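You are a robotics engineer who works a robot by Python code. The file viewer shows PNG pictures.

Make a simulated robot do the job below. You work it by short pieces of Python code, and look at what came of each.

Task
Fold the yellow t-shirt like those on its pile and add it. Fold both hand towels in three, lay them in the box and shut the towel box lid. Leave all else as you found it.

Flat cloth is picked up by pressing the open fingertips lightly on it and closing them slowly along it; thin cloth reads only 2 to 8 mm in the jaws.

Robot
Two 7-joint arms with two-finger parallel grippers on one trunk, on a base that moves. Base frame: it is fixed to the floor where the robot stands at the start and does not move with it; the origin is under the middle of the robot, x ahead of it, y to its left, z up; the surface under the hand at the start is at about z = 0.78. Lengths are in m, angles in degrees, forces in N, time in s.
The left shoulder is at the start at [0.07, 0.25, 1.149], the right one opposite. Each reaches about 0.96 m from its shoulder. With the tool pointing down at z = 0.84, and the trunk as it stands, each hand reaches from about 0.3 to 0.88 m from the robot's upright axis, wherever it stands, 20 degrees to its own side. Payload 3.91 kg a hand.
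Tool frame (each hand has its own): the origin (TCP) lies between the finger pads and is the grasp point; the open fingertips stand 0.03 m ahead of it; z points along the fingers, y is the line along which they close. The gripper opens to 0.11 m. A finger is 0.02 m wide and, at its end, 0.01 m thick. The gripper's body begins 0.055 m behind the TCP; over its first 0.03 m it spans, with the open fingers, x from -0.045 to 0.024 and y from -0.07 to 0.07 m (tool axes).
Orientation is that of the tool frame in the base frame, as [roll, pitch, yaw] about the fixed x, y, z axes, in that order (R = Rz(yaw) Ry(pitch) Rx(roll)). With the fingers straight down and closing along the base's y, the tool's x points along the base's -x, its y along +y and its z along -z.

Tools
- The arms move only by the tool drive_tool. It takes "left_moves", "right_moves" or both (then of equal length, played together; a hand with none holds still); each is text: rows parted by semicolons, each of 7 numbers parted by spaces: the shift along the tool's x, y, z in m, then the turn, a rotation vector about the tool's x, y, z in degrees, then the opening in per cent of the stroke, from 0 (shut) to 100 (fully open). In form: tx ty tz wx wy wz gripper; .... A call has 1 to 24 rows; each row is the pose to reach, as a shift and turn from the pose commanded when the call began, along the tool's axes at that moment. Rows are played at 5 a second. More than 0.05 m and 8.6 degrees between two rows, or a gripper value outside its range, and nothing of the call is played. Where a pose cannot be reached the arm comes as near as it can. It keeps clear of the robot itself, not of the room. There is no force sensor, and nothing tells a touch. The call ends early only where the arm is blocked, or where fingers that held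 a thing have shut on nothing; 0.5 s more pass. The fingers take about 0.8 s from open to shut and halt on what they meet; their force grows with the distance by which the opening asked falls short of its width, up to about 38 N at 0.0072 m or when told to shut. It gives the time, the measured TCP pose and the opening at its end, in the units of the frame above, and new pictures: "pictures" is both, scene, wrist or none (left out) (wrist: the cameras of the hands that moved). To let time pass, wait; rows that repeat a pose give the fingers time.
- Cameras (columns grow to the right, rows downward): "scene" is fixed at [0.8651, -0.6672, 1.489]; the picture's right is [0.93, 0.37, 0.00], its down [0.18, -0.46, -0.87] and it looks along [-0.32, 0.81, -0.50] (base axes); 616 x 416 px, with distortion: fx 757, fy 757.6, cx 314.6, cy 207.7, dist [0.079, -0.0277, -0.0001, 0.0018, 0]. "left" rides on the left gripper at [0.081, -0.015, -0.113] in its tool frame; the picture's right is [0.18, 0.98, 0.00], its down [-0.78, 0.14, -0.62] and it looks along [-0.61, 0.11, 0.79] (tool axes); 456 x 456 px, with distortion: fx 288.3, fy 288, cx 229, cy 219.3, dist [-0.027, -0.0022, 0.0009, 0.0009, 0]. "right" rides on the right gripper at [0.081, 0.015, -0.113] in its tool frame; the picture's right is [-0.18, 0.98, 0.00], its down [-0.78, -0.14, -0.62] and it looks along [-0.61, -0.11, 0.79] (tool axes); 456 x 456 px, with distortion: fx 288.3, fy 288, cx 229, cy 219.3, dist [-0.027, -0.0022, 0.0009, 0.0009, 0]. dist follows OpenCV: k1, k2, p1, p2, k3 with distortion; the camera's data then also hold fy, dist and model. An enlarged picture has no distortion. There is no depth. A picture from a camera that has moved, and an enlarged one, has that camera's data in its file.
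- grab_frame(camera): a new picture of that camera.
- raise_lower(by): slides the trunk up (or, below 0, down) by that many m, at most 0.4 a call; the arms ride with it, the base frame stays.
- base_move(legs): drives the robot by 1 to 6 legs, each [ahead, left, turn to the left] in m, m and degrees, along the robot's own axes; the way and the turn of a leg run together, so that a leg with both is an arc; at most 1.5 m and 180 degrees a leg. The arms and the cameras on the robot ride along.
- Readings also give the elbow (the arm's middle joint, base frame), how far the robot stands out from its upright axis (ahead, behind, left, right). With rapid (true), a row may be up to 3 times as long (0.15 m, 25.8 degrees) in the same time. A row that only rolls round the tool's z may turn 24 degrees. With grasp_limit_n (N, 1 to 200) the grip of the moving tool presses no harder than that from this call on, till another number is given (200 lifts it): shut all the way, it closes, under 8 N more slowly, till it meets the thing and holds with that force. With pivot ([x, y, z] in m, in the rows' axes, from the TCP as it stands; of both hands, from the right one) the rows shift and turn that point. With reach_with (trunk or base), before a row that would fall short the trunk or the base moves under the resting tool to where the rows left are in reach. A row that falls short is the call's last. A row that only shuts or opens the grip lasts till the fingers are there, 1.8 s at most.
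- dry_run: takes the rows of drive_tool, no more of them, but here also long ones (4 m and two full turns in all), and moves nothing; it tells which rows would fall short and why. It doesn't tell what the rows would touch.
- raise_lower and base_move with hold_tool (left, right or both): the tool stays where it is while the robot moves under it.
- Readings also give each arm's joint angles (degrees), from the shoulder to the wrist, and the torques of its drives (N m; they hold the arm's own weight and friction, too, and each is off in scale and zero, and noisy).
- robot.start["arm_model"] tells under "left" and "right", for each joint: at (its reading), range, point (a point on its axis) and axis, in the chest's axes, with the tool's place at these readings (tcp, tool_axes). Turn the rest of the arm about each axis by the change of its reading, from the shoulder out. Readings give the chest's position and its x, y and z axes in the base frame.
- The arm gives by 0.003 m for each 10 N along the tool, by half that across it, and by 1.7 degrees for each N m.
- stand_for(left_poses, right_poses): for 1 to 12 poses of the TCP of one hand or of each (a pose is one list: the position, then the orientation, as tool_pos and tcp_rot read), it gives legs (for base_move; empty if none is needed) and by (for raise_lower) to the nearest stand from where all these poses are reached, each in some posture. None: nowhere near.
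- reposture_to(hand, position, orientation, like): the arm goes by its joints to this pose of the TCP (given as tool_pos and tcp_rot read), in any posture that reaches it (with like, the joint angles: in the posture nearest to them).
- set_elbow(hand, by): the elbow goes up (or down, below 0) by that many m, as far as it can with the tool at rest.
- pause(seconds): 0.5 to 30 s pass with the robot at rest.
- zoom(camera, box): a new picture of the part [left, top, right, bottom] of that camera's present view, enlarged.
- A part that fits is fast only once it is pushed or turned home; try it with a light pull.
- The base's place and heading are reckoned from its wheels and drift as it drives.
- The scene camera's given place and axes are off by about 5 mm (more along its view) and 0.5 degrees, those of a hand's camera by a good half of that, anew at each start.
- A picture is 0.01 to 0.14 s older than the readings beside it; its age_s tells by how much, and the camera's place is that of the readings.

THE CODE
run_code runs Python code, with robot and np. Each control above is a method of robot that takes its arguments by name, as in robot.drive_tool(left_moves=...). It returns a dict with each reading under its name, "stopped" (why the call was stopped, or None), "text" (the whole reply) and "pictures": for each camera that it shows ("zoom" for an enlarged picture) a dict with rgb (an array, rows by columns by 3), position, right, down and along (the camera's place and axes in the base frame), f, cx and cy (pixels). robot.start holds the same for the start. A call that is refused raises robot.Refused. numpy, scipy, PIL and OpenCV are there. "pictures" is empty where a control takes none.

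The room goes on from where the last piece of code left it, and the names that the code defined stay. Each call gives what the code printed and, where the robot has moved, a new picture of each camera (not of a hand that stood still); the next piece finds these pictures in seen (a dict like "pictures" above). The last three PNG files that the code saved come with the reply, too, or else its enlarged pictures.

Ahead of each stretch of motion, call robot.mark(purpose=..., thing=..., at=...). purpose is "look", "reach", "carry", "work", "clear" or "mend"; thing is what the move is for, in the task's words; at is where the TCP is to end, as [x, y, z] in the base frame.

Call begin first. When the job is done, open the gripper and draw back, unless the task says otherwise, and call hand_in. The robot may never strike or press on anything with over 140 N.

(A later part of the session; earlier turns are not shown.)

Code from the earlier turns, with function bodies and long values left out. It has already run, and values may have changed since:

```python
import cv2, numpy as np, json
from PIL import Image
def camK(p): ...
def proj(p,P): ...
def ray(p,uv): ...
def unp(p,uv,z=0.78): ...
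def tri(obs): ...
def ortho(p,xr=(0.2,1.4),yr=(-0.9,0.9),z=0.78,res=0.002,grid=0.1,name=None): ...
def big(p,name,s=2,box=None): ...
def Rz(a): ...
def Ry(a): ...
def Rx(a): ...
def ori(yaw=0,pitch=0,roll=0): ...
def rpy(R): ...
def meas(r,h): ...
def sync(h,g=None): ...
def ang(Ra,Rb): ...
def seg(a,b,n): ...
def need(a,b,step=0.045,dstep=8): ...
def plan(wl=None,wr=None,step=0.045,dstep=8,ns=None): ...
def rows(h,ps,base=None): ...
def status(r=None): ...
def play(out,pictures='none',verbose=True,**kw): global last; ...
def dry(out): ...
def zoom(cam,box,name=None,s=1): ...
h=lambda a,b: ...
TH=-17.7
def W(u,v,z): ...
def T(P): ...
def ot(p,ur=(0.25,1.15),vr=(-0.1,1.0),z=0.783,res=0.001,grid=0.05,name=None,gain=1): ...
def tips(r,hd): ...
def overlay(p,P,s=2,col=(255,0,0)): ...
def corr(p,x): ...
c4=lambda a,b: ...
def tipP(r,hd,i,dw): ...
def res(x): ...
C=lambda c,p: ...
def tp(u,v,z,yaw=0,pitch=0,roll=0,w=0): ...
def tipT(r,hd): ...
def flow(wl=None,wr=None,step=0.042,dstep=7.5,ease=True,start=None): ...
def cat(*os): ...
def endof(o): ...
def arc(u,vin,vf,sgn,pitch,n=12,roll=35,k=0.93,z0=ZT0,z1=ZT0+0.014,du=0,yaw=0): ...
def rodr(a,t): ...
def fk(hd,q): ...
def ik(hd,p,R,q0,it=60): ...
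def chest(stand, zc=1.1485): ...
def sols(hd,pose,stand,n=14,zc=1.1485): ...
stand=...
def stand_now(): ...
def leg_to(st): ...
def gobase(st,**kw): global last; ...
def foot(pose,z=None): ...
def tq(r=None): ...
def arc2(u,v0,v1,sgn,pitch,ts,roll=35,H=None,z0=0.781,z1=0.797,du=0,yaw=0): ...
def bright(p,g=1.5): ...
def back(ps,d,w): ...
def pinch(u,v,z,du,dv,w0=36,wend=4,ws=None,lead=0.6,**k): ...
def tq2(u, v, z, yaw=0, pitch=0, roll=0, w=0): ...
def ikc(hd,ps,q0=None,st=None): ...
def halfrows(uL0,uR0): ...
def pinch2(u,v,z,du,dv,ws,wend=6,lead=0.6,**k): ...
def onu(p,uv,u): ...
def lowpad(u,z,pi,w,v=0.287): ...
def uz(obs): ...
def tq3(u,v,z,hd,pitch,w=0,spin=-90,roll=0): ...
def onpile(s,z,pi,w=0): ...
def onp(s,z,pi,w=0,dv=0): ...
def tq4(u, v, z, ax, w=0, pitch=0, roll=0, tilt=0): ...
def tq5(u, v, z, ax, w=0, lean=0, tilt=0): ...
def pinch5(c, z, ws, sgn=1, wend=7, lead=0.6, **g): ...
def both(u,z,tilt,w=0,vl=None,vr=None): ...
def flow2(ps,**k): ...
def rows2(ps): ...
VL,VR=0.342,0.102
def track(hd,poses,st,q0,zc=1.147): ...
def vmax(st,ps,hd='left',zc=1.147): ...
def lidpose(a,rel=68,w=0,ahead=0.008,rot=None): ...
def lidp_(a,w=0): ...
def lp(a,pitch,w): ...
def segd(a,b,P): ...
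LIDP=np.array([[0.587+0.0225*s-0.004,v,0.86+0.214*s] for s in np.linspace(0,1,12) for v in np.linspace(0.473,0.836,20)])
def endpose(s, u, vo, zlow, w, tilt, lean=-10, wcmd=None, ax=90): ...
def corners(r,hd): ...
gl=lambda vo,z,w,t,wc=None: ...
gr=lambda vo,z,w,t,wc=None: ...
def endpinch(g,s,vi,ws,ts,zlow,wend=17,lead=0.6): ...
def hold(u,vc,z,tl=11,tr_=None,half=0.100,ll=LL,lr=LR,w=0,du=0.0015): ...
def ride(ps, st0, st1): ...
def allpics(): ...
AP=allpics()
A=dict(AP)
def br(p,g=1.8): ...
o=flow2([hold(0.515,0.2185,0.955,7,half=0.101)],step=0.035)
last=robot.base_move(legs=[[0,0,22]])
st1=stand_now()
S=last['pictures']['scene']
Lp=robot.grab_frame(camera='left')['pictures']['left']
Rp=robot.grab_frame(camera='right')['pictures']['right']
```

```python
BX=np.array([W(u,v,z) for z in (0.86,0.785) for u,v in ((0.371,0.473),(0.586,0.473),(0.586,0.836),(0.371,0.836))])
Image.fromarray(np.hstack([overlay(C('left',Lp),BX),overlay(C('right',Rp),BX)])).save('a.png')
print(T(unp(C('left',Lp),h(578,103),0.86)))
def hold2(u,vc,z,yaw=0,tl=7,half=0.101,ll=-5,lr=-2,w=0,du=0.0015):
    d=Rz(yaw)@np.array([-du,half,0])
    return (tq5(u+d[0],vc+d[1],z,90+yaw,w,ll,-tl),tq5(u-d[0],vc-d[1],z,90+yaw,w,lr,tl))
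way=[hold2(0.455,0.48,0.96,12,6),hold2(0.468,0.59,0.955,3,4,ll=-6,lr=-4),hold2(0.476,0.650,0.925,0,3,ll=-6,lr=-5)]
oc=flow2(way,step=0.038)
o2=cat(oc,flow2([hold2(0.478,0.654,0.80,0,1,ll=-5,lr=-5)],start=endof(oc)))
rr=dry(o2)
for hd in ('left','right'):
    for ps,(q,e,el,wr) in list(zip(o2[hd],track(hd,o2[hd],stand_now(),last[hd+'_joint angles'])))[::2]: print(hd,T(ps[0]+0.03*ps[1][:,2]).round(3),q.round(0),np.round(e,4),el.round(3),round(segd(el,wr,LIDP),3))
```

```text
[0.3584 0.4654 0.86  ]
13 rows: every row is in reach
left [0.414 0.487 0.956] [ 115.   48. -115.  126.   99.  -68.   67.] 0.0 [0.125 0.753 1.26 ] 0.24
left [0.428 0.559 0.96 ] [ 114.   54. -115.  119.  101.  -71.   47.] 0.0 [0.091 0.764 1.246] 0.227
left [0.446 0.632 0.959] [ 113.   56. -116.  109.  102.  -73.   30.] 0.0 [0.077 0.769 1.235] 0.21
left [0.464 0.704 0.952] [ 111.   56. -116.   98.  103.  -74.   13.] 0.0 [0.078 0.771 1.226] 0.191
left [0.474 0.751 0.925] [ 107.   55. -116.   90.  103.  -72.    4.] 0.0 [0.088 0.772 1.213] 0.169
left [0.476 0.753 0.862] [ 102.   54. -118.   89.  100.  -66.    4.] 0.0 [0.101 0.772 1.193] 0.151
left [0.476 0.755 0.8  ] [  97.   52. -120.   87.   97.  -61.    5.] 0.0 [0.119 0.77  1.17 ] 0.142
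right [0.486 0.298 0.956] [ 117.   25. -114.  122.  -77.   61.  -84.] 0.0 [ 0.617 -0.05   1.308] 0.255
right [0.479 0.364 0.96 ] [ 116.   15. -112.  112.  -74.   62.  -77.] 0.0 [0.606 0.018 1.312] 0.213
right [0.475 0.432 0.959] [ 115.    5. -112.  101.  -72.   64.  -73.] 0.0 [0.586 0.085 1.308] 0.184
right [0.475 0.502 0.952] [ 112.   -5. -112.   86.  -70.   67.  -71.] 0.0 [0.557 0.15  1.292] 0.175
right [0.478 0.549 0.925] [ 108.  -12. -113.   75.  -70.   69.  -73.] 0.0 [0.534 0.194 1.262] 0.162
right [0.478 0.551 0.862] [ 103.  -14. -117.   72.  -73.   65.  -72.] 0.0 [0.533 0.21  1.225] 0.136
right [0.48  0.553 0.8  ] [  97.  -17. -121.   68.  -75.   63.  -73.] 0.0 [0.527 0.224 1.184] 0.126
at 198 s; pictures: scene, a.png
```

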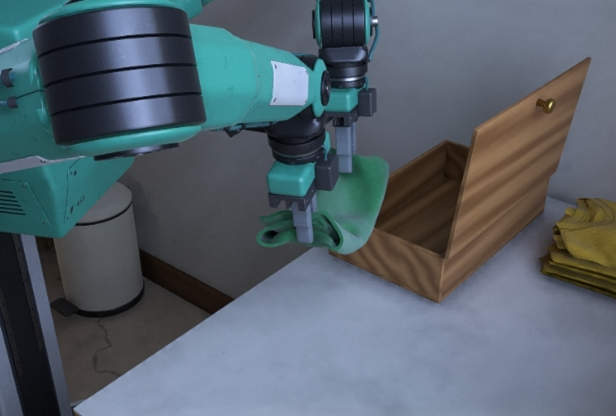

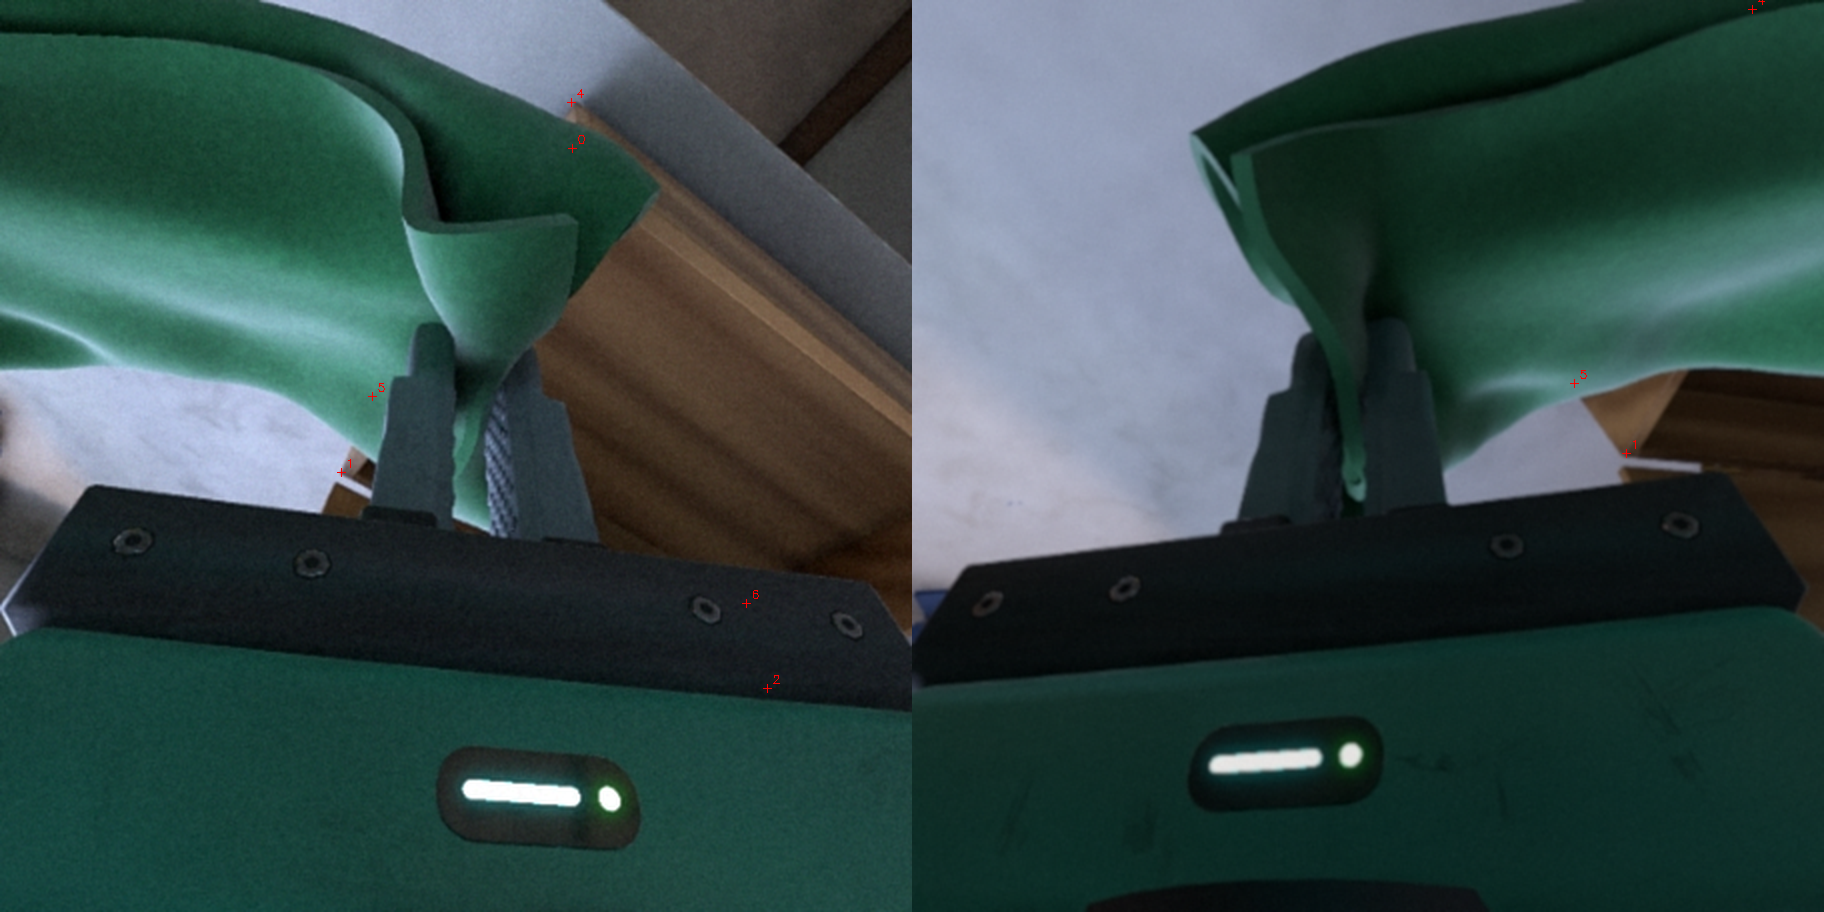

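```python
way=[hold2(0.455,0.48,0.96,12,6),hold2(0.472,0.59,0.955,3,4,ll=-6,lr=-4),hold2(0.486,0.648,0.925,0,3,ll=-6,lr=-5),hold2(0.489,0.654,0.86,0,2,ll=-5,lr=-5)]
oc=flow2(way,step=0.036,ease=True)
o2=cat(oc,rows2([hold2(u,0.654,z,0,t,ll=-5,lr=-4) for u,z,t in ((0.488,0.843,2),(0.485,0.827,2),(0.481,0.813,2),(0.478,0.803,2),(0.477,0.798,2))]))
rr=dry(o2)
if 'every' in rr['text']:
    r=play(o2,pictures='both'); tq(r)
    Image.fromarray(np.hstack([bright(r['pictures']['left'],1.4)['rgb'] if isinstance(bright(r['pictures']['left'],1.4),dict) else bright(r['pictures']['left'],1.4),br(r['pictures']['right'],1.6)])).resize((1824,912),Image.LANCZOS).save('a.png')
    zoom('scene',[300,100,580,310],'z.png',1.5)
```

```text
17 rows: every row is in reach
left pos [0.6809 0.5767 0.8295] err [0.5 0.2 1.6] angerr 0.3 w 0.0103 elb [0.3439, 0.6999, 1.169] q [96.7, 52.1, -119.4, 86.9, 97.2, -61.0, 5.1]
right pos [0.6219 0.3818 0.8296] err [0.2 0.8 1.7] angerr 0.4 w 0.008 elb [0.577, 0.04, 1.1749] q [95.3, -14.1, -117.9, 70.3, -79.4, 63.6, -71.4]
t 202.1 base [0.1103, 0.1002, 9.2] chest [0.1125, 0.1029, 1.1486] stopped None
tips [0.4759 0.7555 0.7996] [0.4785 0.554  0.7997] tq [20.31, -1.29, 8.12, -1.55] [23.63, 1.0, 7.27, -2.04]
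at 202 s; pictures: scene, right, left, a.png, z.png
```

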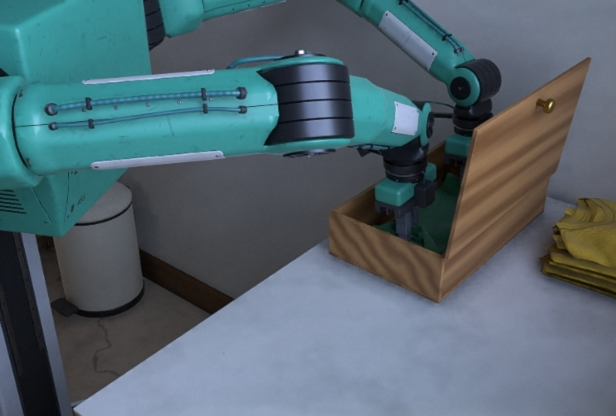

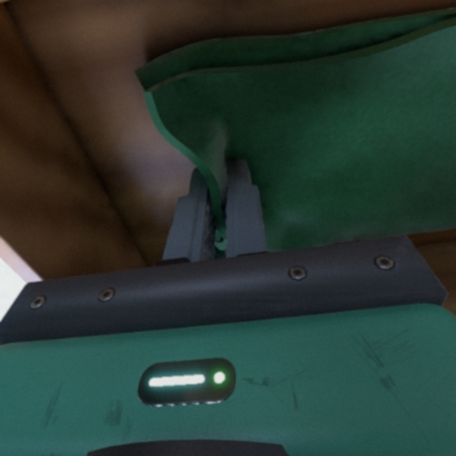

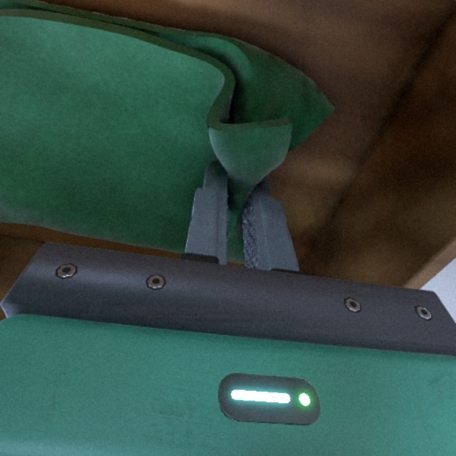

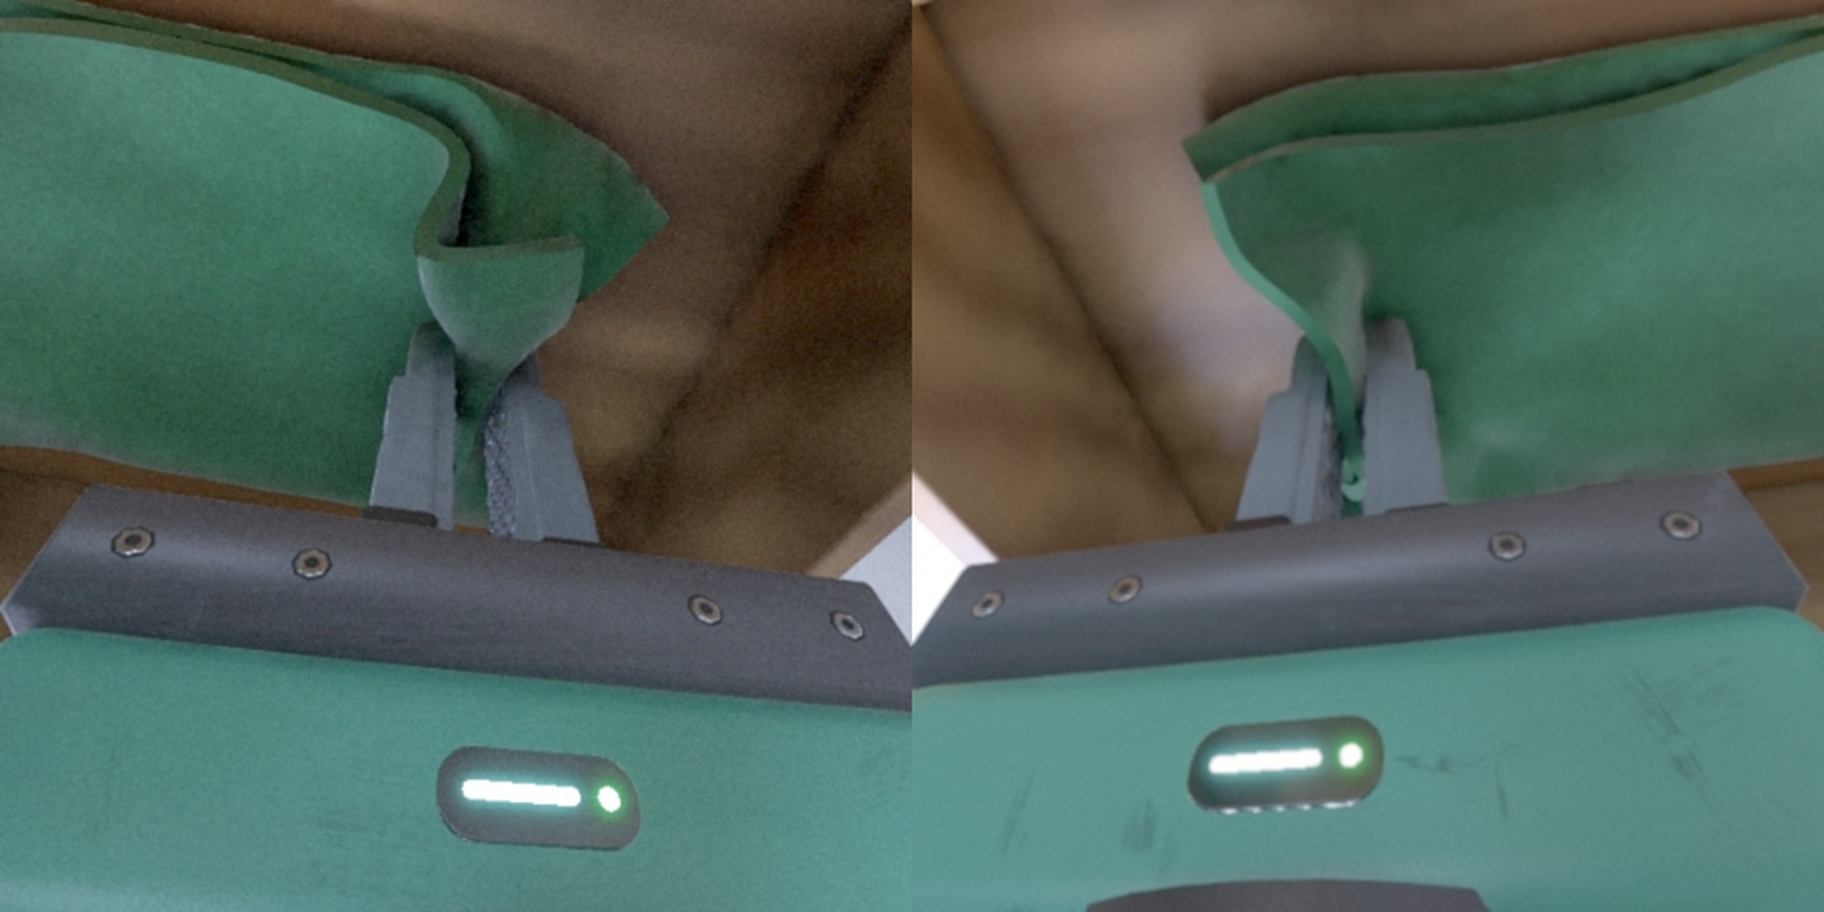

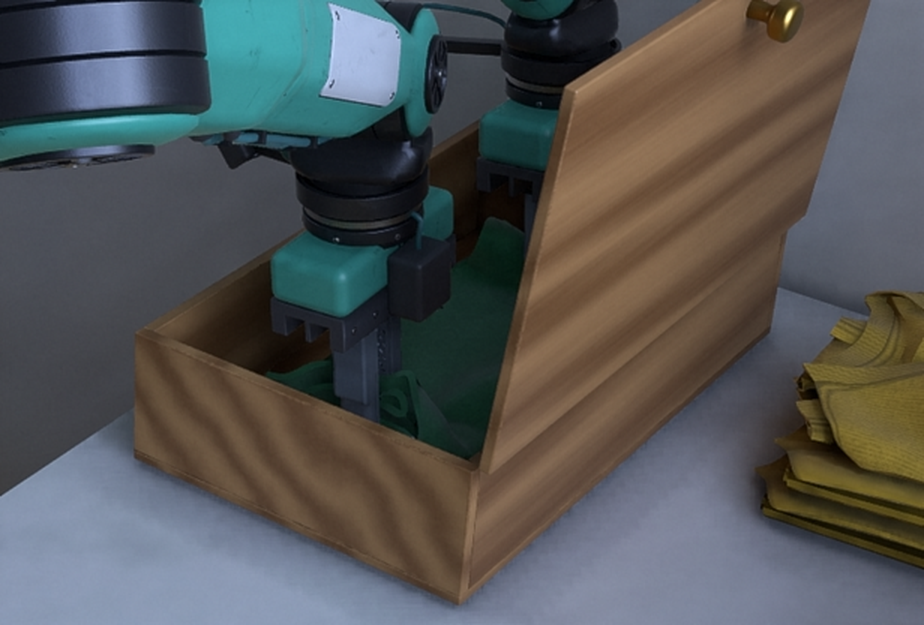

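```python
def rel(w,z,wc=None,u=0.477,vc=0.654,t=2,extra=0):
    return hold2(u,vc,z,0,t,half=0.101+(w-9)/2000+extra,ll=-5,lr=-4,w=w if wc is None else wc)
o=rows2([rel(14,0.7985,18),rel(25,0.799,30),rel(37,0.7995,42),rel(46,0.801,46),rel(46,0.808),rel(46,0.825)])
o=cat(o,flow2([rel(46,0.87),hold2(0.468,0.652,0.94,0,2,half=0.115,ll=-5,lr=-4,w=46)],start=endof(o),step=0.04,ease=False))
rr=dry(o)
if 'every' in rr['text']:
    robot.mark(purpose='clear',thing='green hand towel',at=list(o['left'][-1][0]))
    r=play(o,pictures='both'); tq(r)
    Image.fromarray(np.hstack([br(r['pictures']['left'],1.6),br(r['pictures']['right'],1.6)])).resize((1824,912),Image.LANCZOS).save('a.png')
    z=zoom('scene',[300,100,580,310]); Image.fromarray(br(z,1.6)).resize((924,693)).save('z.png')
```

```text
9 rows: every row is in reach
left pos [0.6752 0.5905 0.9709] err [-0.2 -0.2  1. ] angerr 0.3 w 0.046 elb [0.3089, 0.7132, 1.2169] q [109.1, 56.3, -115.1, 89.9, 102.4, -76.1, 2.9]
right pos [0.6082 0.3683 0.9704] err [-0.  -0.2  0.5] angerr 0.2 w 0.0456 elb [0.5762, 0.005, 1.2601] q [107.7, -8.9, -108.6, 78.8, -72.7, 72.6, -70.0]
t 205.0 base [0.1103, 0.1001, 9.2] chest [0.1133, 0.103, 1.1467] stopped None
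tips [0.4662 0.7667 0.941 ] [0.4695 0.5369 0.9405] tq [21.22, -4.14, 10.1, -1.34] [24.36, 2.95, 9.95, -3.18]
at 205 s; pictures: scene, right, left, a.png, z.png
```

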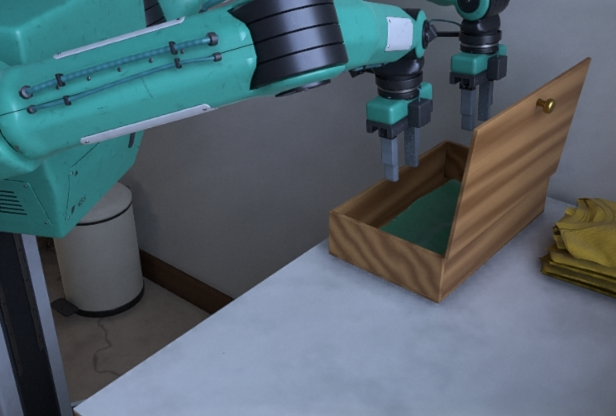

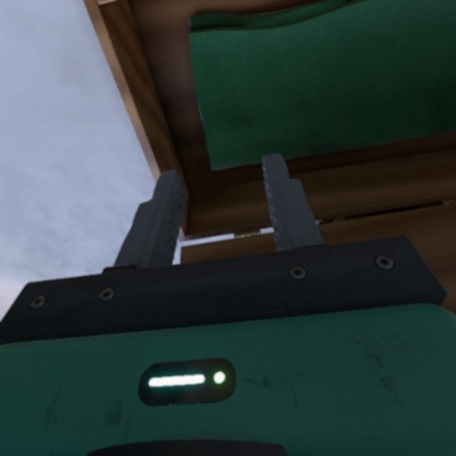

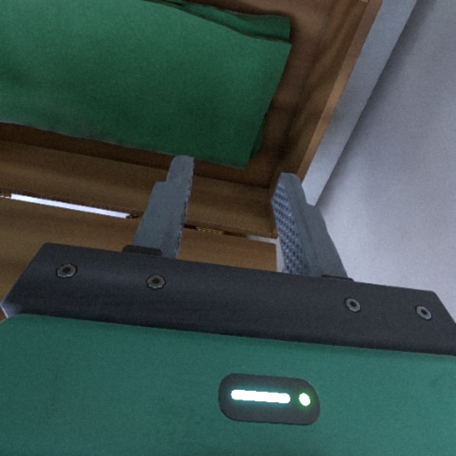

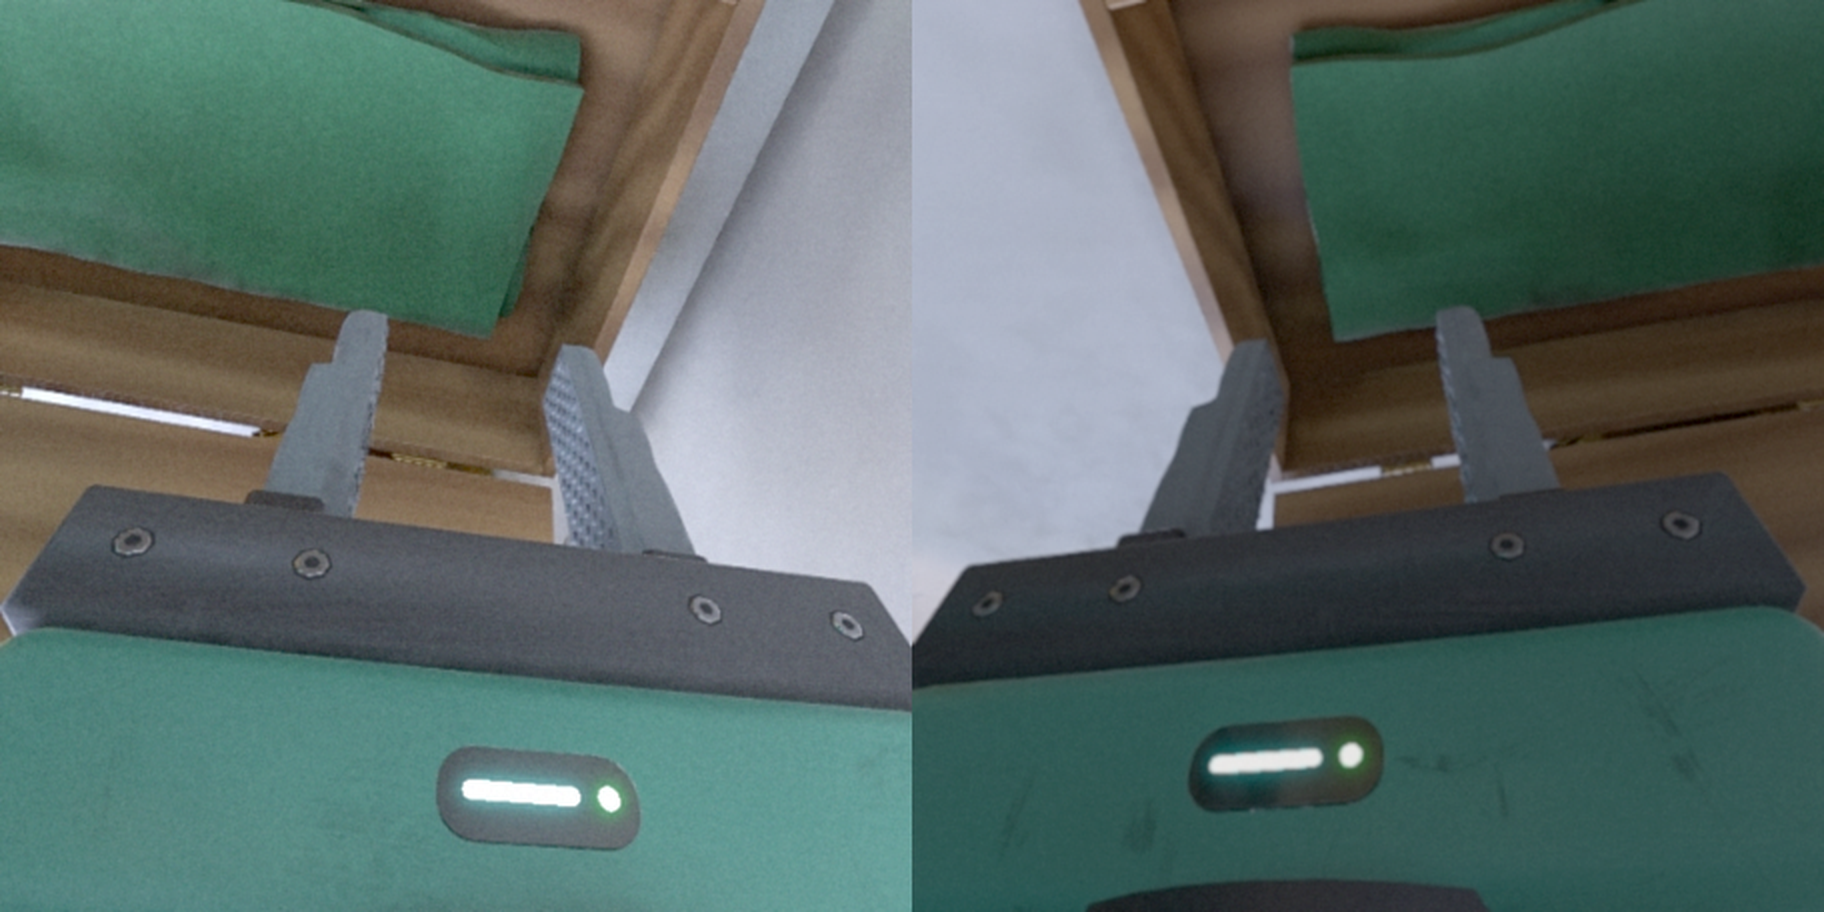

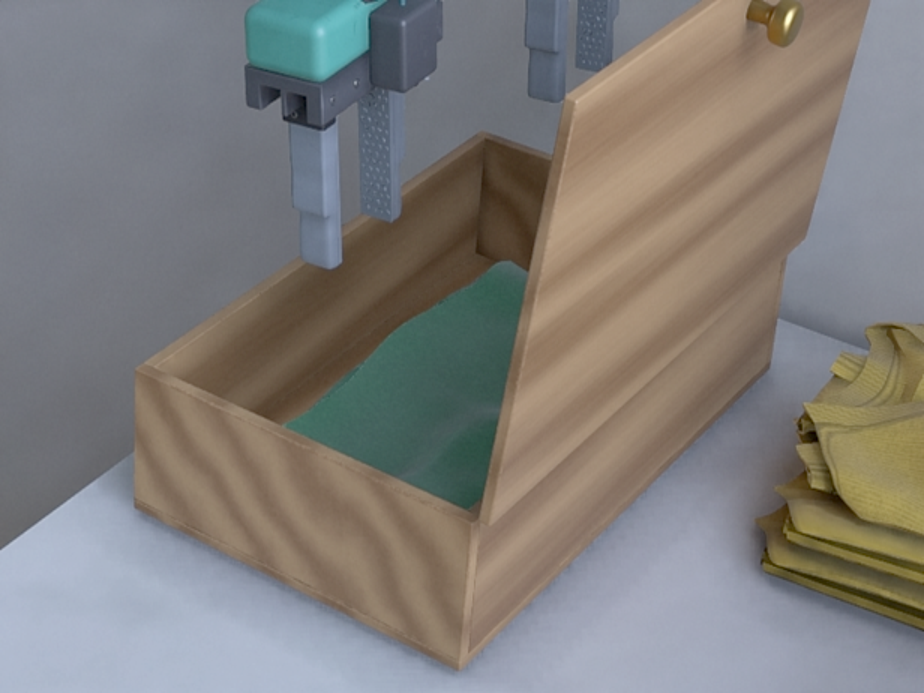

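```python
Gbox=dict(r['pictures'])
Image.fromarray(np.hstack([br(A['Zb2'],1.4),br(A['Zb1'],1.4)])).resize((1824,912),Image.LANCZOS).save('a.png')
ot(C('right',A['Zb2']) ,(0.74,1.08),(-0.07,0.30),0.785,0.0004,0.02,'b.png',1.4)
Image.fromarray(np.hstack([br(A['Zb'],1.4),br(A['P20.right'],1.4)])).resize((1824,912),Image.LANCZOS).save('c.png')
```

```text
at 205 s; pictures: a.png, b.png, c.png
```

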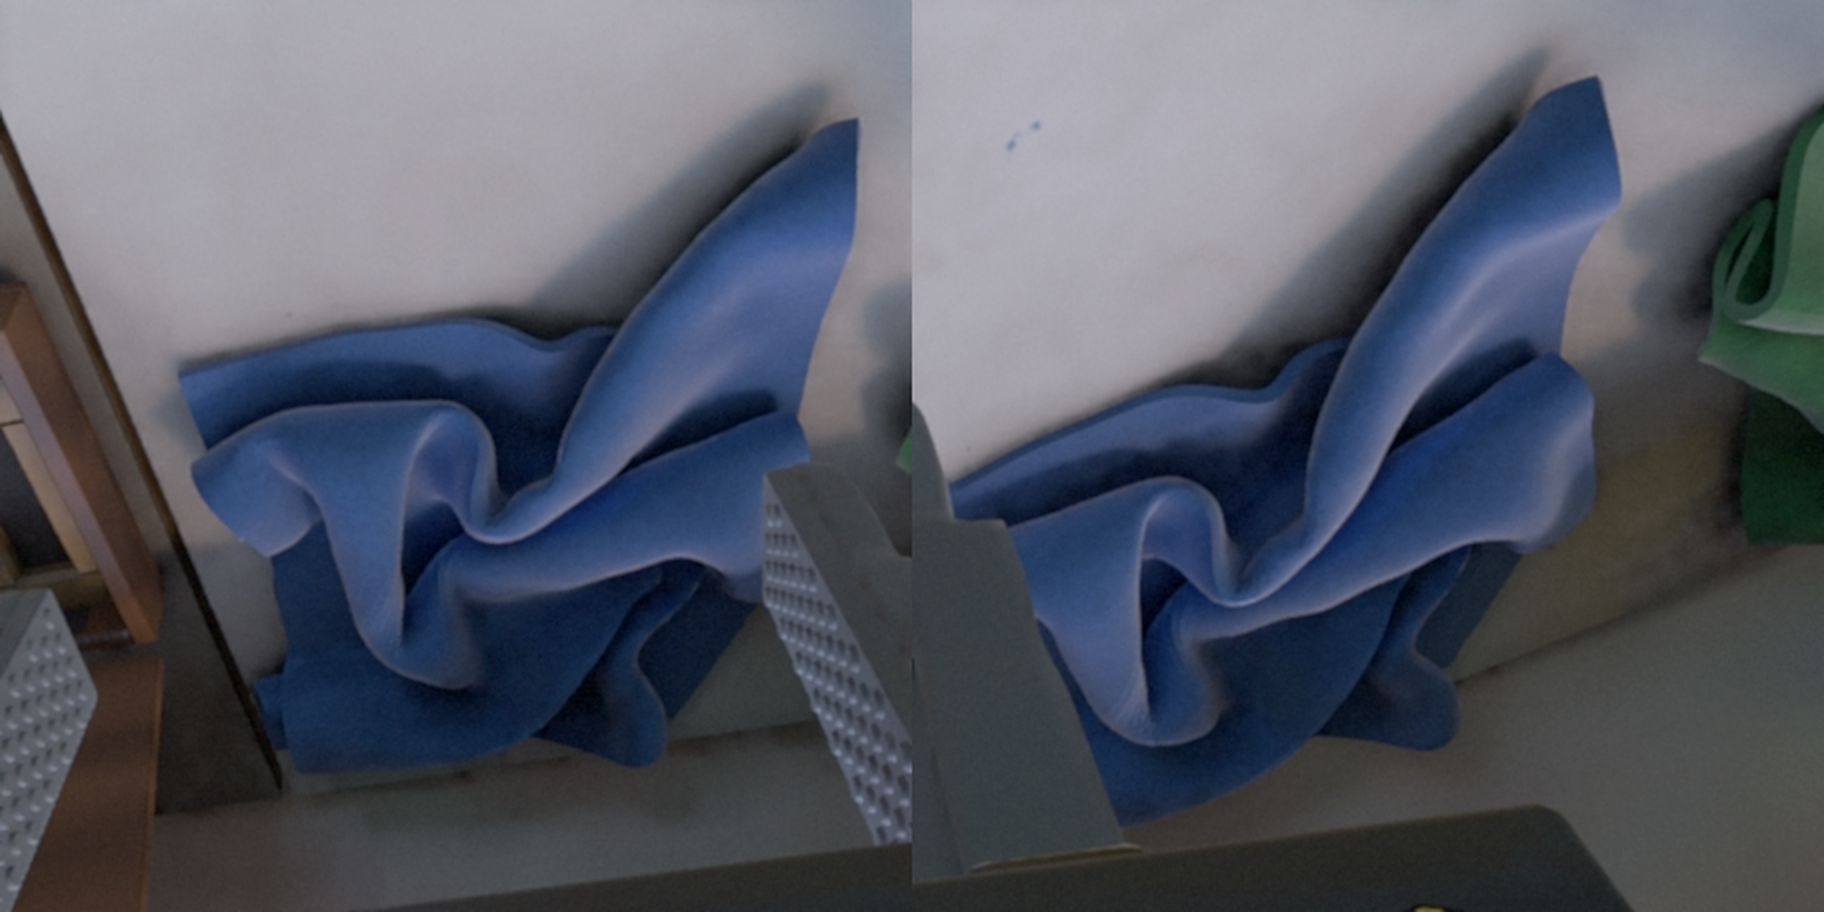

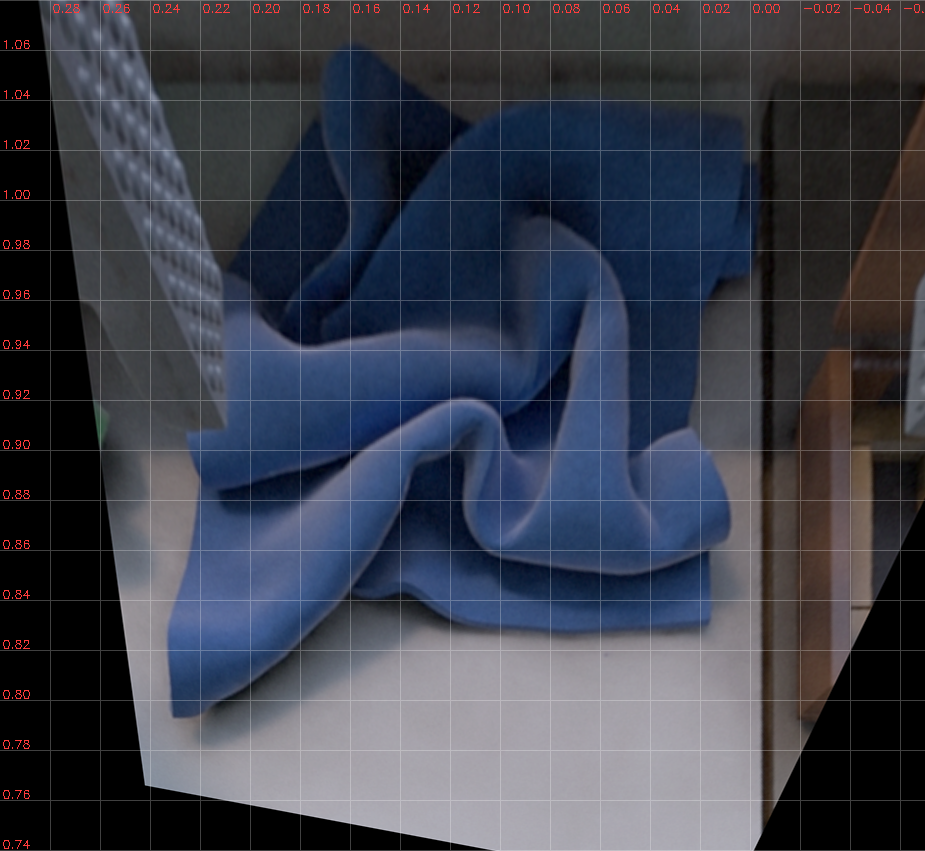

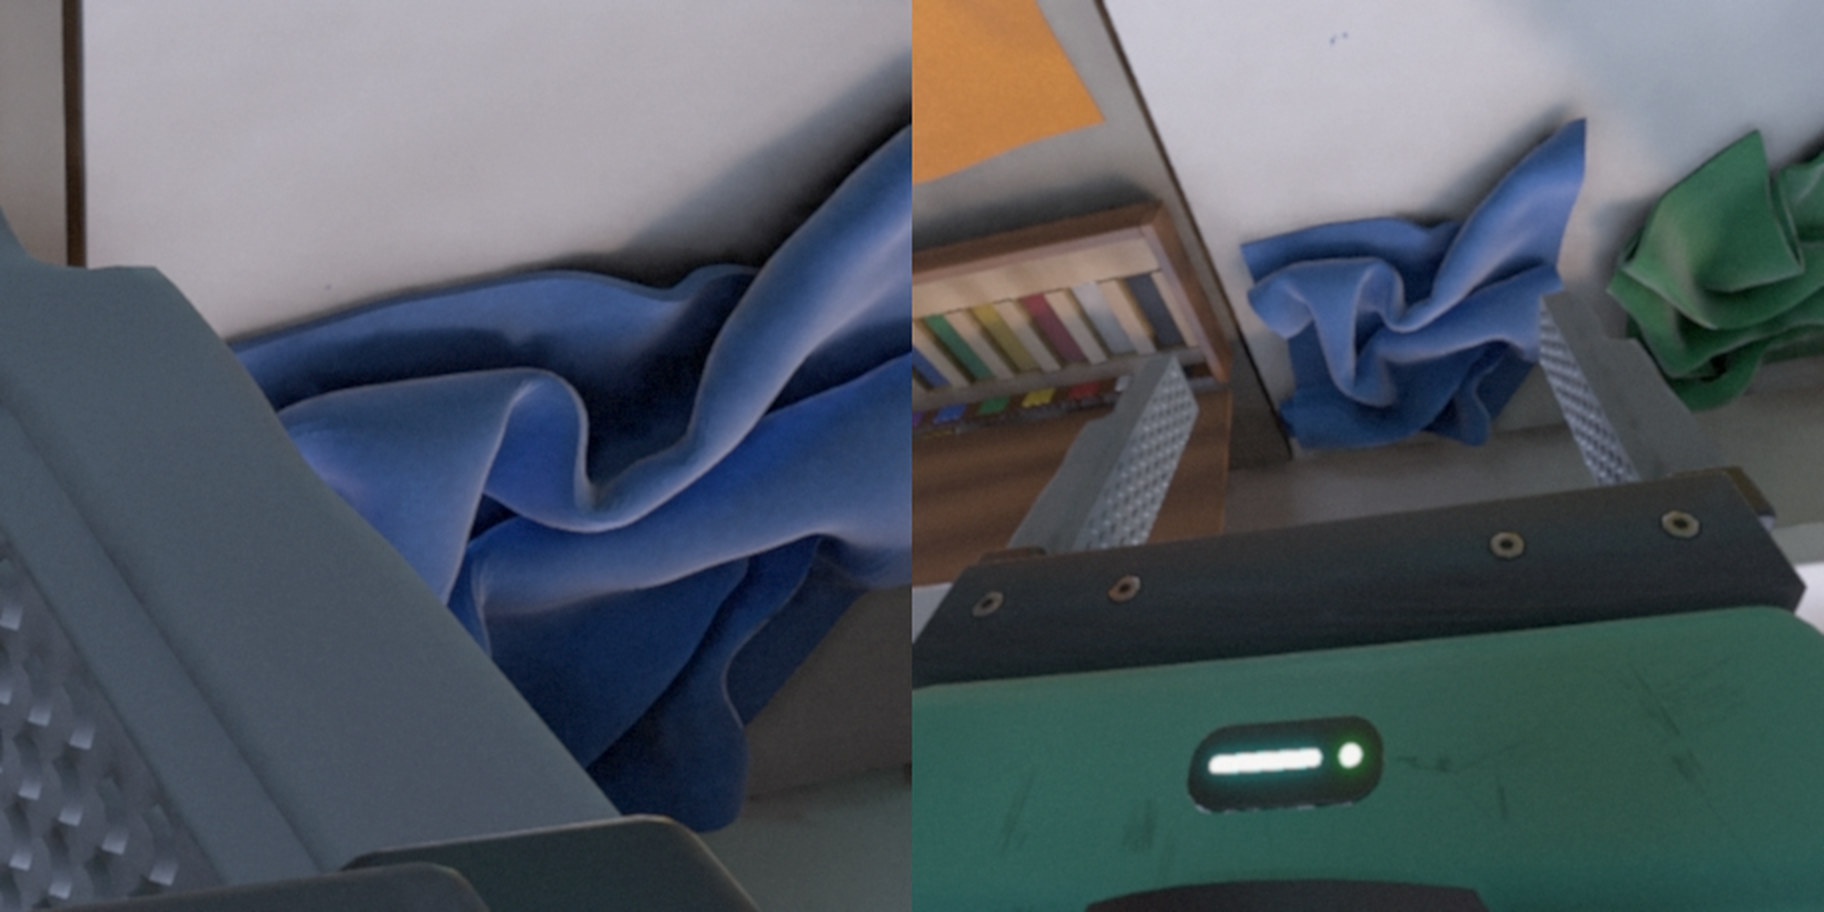

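```python
print(VL,VR)
LAY=[(0.68,1.30,30),(0.755,1.245,30),(0.775,1.19,30),(0.762,1.165,30),(0.72,1.128,30),(0.60,1.012,28),(0.50,0.912,22),(0.445,0.86,12)]
F1=[(0.452,.856,6),(0.468,.85,-1),(0.49,.842,-9),(0.515,.832,-17),(0.539,.822,-25),(0.56,.811,-33),(0.575,.803,-39),(0.583,.799,-42)]
R1=[(0.587,.799,-42,0),(0.59,.803,-42,16),(0.597,.811,-40,20),(0.61,.826,-35,24)]
F2=[(0.739,.792,-1),(0.733,.808,4),(0.721,.824,10),(0.703,.836,17),(0.68,.843,24),(0.654,.845,31),(0.626,.841,37),(0.598,.832,41),(0.574,.821,43),(0.556,.812,44),(0.545,.807,44),(0.541,.806,44)]
R2=[(0.538,.806,44,0),(0.535,.81,44,16),(0.529,.818,41,20),(0.519,.835,35,24)]
def seq_all(vc,du):
    vl,vr=vc+0.12,vc-0.12
    S_=[(tq5(0.70,0.26,0.95,30,40,-5,10),tq5(0.72,0.05,0.95,30,40,-5,10)),
        (tq5(0.808,0.217,0.78,-5,40,-10,3),tq5(0.847,0.036,0.78,10,40,0,3)),
        (tq5(0.76,0.25,1.0,-2,0,-5,15),tq5(0.78,0.05,1.0,5,0,0,15))]
    S_+=[both(u+du,z,t,0,vl,vr) for u,z,t in LAY+F1]+[both(u+du,z,t,w,vl,vr) for u,z,t,w in R1]
    S_+=[both(0.70+du,0.86,-15,40,vl,vr),both(0.755+du,0.78,-3,40,vl,vr)]+[both(u+du,z,t,0,vl,vr) for u,z,t in F2]
    S_+=[(tq5(0.55+du,vl,0.92,60,40,-5,10),tq5(0.55+du,vr,0.92,60,40,-5,10)),(endpose(1,0.567+du,vc+0.145,0.778,58,7,-5),endpose(-1,0.567+du,vc-0.145,0.778,58,7,-2))]
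    return S_
def evalst(st,vc,du,verbose=False):
    S_=seq_all(vc,du); res={}
    for i,hd in enumerate(('left','right')):
        q0=[115,44,-119,121,98,-67,67] if hd=='left' else [117,25,-118,123,-83,62,-77]
        tr=track(hd,[s[i] for s in S_],np.array(st),q0)
        e=np.array([t[1] for t in tr]); d=np.array([segd(t[2],t[3],LIDP) for t in tr]); Q=np.array([t[0] for t in tr])
        res[hd]=(round(e.max(),4),int(e.argmax()),round(d.min(),3),int(d.argmin()),Q.min(0).round(0)[[1,3,5]],Q.max(0).round(0)[[1,3,5]])
        if verbose:
            for k,t in enumerate(tr): print(hd,k,t[0].round(0),round(float(t[1]),4),t[2].round(3),t[3].round(3),round(d[k],3))
    return res
for st in [(0.07,0.12,5),(0.07,0.05,8),(0.07,0.0,10),(0.07,-0.04,12)]:
    for vc,du in ((0.19,0.03),(0.17,0.03)):
        print(st,vc,du,evalst(st,vc,du))
```

```text
0.342 0.102
(0.07, 0.12, 5) 0.19 0.03 {'left': (np.float64(0.0002), 29, np.float64(0.037), 17, array([ 10.,  53., -97.]), array([ 41., 136., -47.])), 'right': (np.float64(0.0003), 35, np.float64(0.403), 14, array([ 5., 53., 34.]), array([ 26., 134.,  89.]))}
(0.07, 0.12, 5) 0.17 0.03 {'left': (np.float64(0.0002), 29, np.float64(0.047), 17, array([ 10.,  53., -97.]), array([ 37., 135., -47.])), 'right': (np.float64(0.0003), 35, np.float64(0.423), 14, array([10., 53., 34.]), array([ 26., 136.,  88.]))}
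(0.07, 0.05, 8) 0.19 0.03 {'left': (np.float64(0.0002), 29, np.float64(0.066), 17, array([  11.,   51., -100.]), array([ 50., 135., -44.])), 'right': (np.float64(0.0003), 29, np.float64(0.403), 14, array([-5., 51., 34.]), array([ 21., 129.,  89.]))}
(0.07, 0.05, 8) 0.17 0.03 {'left': (np.float64(0.0003), 29, np.float64(0.077), 17, array([ 11.,  51., -99.]), array([ 46., 135., -45.])), 'right': (np.float64(0.0003), 31, np.float64(0.423), 14, array([-2., 51., 33.]), array([ 21., 131.,  88.]))}
(0.07, 0.0, 10) 0.19 0.03 {'left': (np.float64(0.0002), 31, np.float64(0.086), 16, array([  12.,   48., -102.]), array([ 56., 133., -42.])), 'right': (np.float64(0.0002), 35, np.float64(0.403), 14, array([-11.,  47.,  35.]), array([ 18., 124.,  89.]))}
(0.07, 0.0, 10) 0.17 0.03 {'left': (np.float64(0.0003), 29, np.float64(0.097), 16, array([  12.,   48., -101.]), array([ 52., 133., -42.])), 'right': (np.float64(0.0002), 29, np.float64(0.423), 14, array([-8., 47., 34.]), array([ 18., 126.,  88.]))}
(0.07, -0.04, 12) 0.19 0.03 {'left': (np.float64(0.0002), 29, np.float64(0.103), 16, array([  11.,   43., -104.]), array([ 59., 130., -40.])), 'right': (np.float64(0.0003), 30, np.float64(0.403), 14, array([-15.,  44.,  36.]), array([ 15., 120.,  90.]))}
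(0.07, -0.04, 12) 0.17 0.03 {'left': (np.float64(0.0002), 29, np.float64(0.114), 16, array([  11.,   43., -103.]), array([ 56., 131., -40.])), 'right': (np.float64(0.0002), 35, np.float64(0.423), 14, array([-12.,  44.,  35.]), array([ 15., 122.,  89.]))}
at 205 s; pictures: none, as the robot has not moved
```

```python
print('foot',T(unp(C('right',A['P6.right']),(185,42),0.0)).round(3),T(unp(C('right',A['P6.right']),(165,75),0.0)).round(3))
print('side table foot',T(unp(C('right',A['P2.right']),(118,121),0.0)).round(3),T(unp(C('right',A['P1.right']),(104,72),0.0)).round(3))
STB=np.array([0.068,-0.04,12]); st0=stand_now(); print(leg_to(STB))
wl=[tq5(0.445,0.68,0.965,76,44,-6,0),tq5(0.42,0.575,0.975,58,42,-6,4)]; wr=[tq5(0.465,0.45,0.965,76,44,-5,2),tq5(0.465,0.355,0.975,58,42,-5,4)]
o=flow(wl,wr); rr=dry(o)
for hd in ('left','right'):
    q,e,el,wr_=track(hd,o[hd],st0,last[hd+'_joint angles'])[-1]; print(hd,q.round(0),e,el.round(3))
    for f in (0,0.25,0.5,0.75,1):
        st=st0+(STB-st0)*f; ps=ride(o[hd][-1],st0,st); F=np.array([T(ps[0]+ps[1]@np.array([x,y,-0.06])) for x in (-0.045,0.024) for y in (-0.07,0.07)])
        print('  ',T(ps[0]).round(3),round(min(np.linalg.norm(LIDP-f_,axis=1).min() for f_ in F),3))
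```

```text
foot [0.368 0.033 0.   ] [ 0.443 -0.051 -0.   ]
side table foot [ 0.476 -0.824  0.   ] [ 0.469 -0.833  0.   ]
[-0.0627, -0.1575, -14.9]
6 rows: every row is in reach
left [ 115.   55. -113.  121.   97.  -76.    4.] 1.1252600983829459e-06 [0.08  0.767 1.244]
   [0.416 0.575 1.005] 0.122
   [0.443 0.509 1.005] 0.094
   [0.468 0.442 1.005] 0.067
   [0.491 0.374 1.005] 0.088
   [0.513 0.303 1.005] 0.121
right [ 120.   10. -113.  113.  -73.   68.  -28.] 3.70903349825322e-07 [0.584 0.044 1.342]
   [0.462 0.355 1.005] 0.113
   [0.474 0.287 1.005] 0.164
   [0.484 0.218 1.005] 0.211
   [0.493 0.149 1.005] 0.271
   [0.5   0.079 1.005] 0.337
at 205 s; pictures: scene
```

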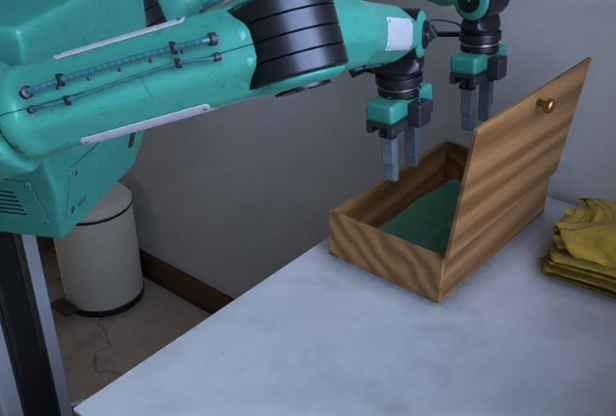

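```python
p6=C('right',A['P6.right']); p3=A['P3.scene']
def circ(st,rad,z,n=72): return np.array([W(st[0]+rad*np.cos(a),st[1]+rad*np.sin(a),z) for a in np.linspace(0,2*np.pi,n,endpoint=False)])
im=br(A['P6.right'],2.2); Image.fromarray(im[0:150,60:330]).resize((1350,750),Image.LANCZOS).save('a.png')
im=br(p3,1.8); Image.fromarray(im[300:416,0:200]).resize((1200,696),Image.LANCZOS).save('b.png')
for z in (0.05,0.15,0.25,0.3,0.35): print(z,T(unp(p6,(200,2),z)).round(3),T(unp(p3,(110,368),z)).round(3))
for k in ('P5.right','P10.right','P11.right','P7.right','P12.right'):
    pass
Image.fromarray(np.hstack([br(A[k],2) for k in ('P5.right','P11.right','P12.right')])).save('c.png')
```

```text
0.05 [0.283 0.102 0.05 ] [-0.429  0.516  0.05 ]
0.15 [0.283 0.11  0.15 ] [-0.327  0.454  0.15 ]
0.25 [0.283 0.117 0.25 ] [-0.226  0.393  0.25 ]
0.3 [0.283 0.121 0.3  ] [-0.175  0.362  0.3  ]
0.35 [0.283 0.125 0.35 ] [-0.124  0.331  0.35 ]
at 205 s; pictures: a.png, b.png, c.png
```

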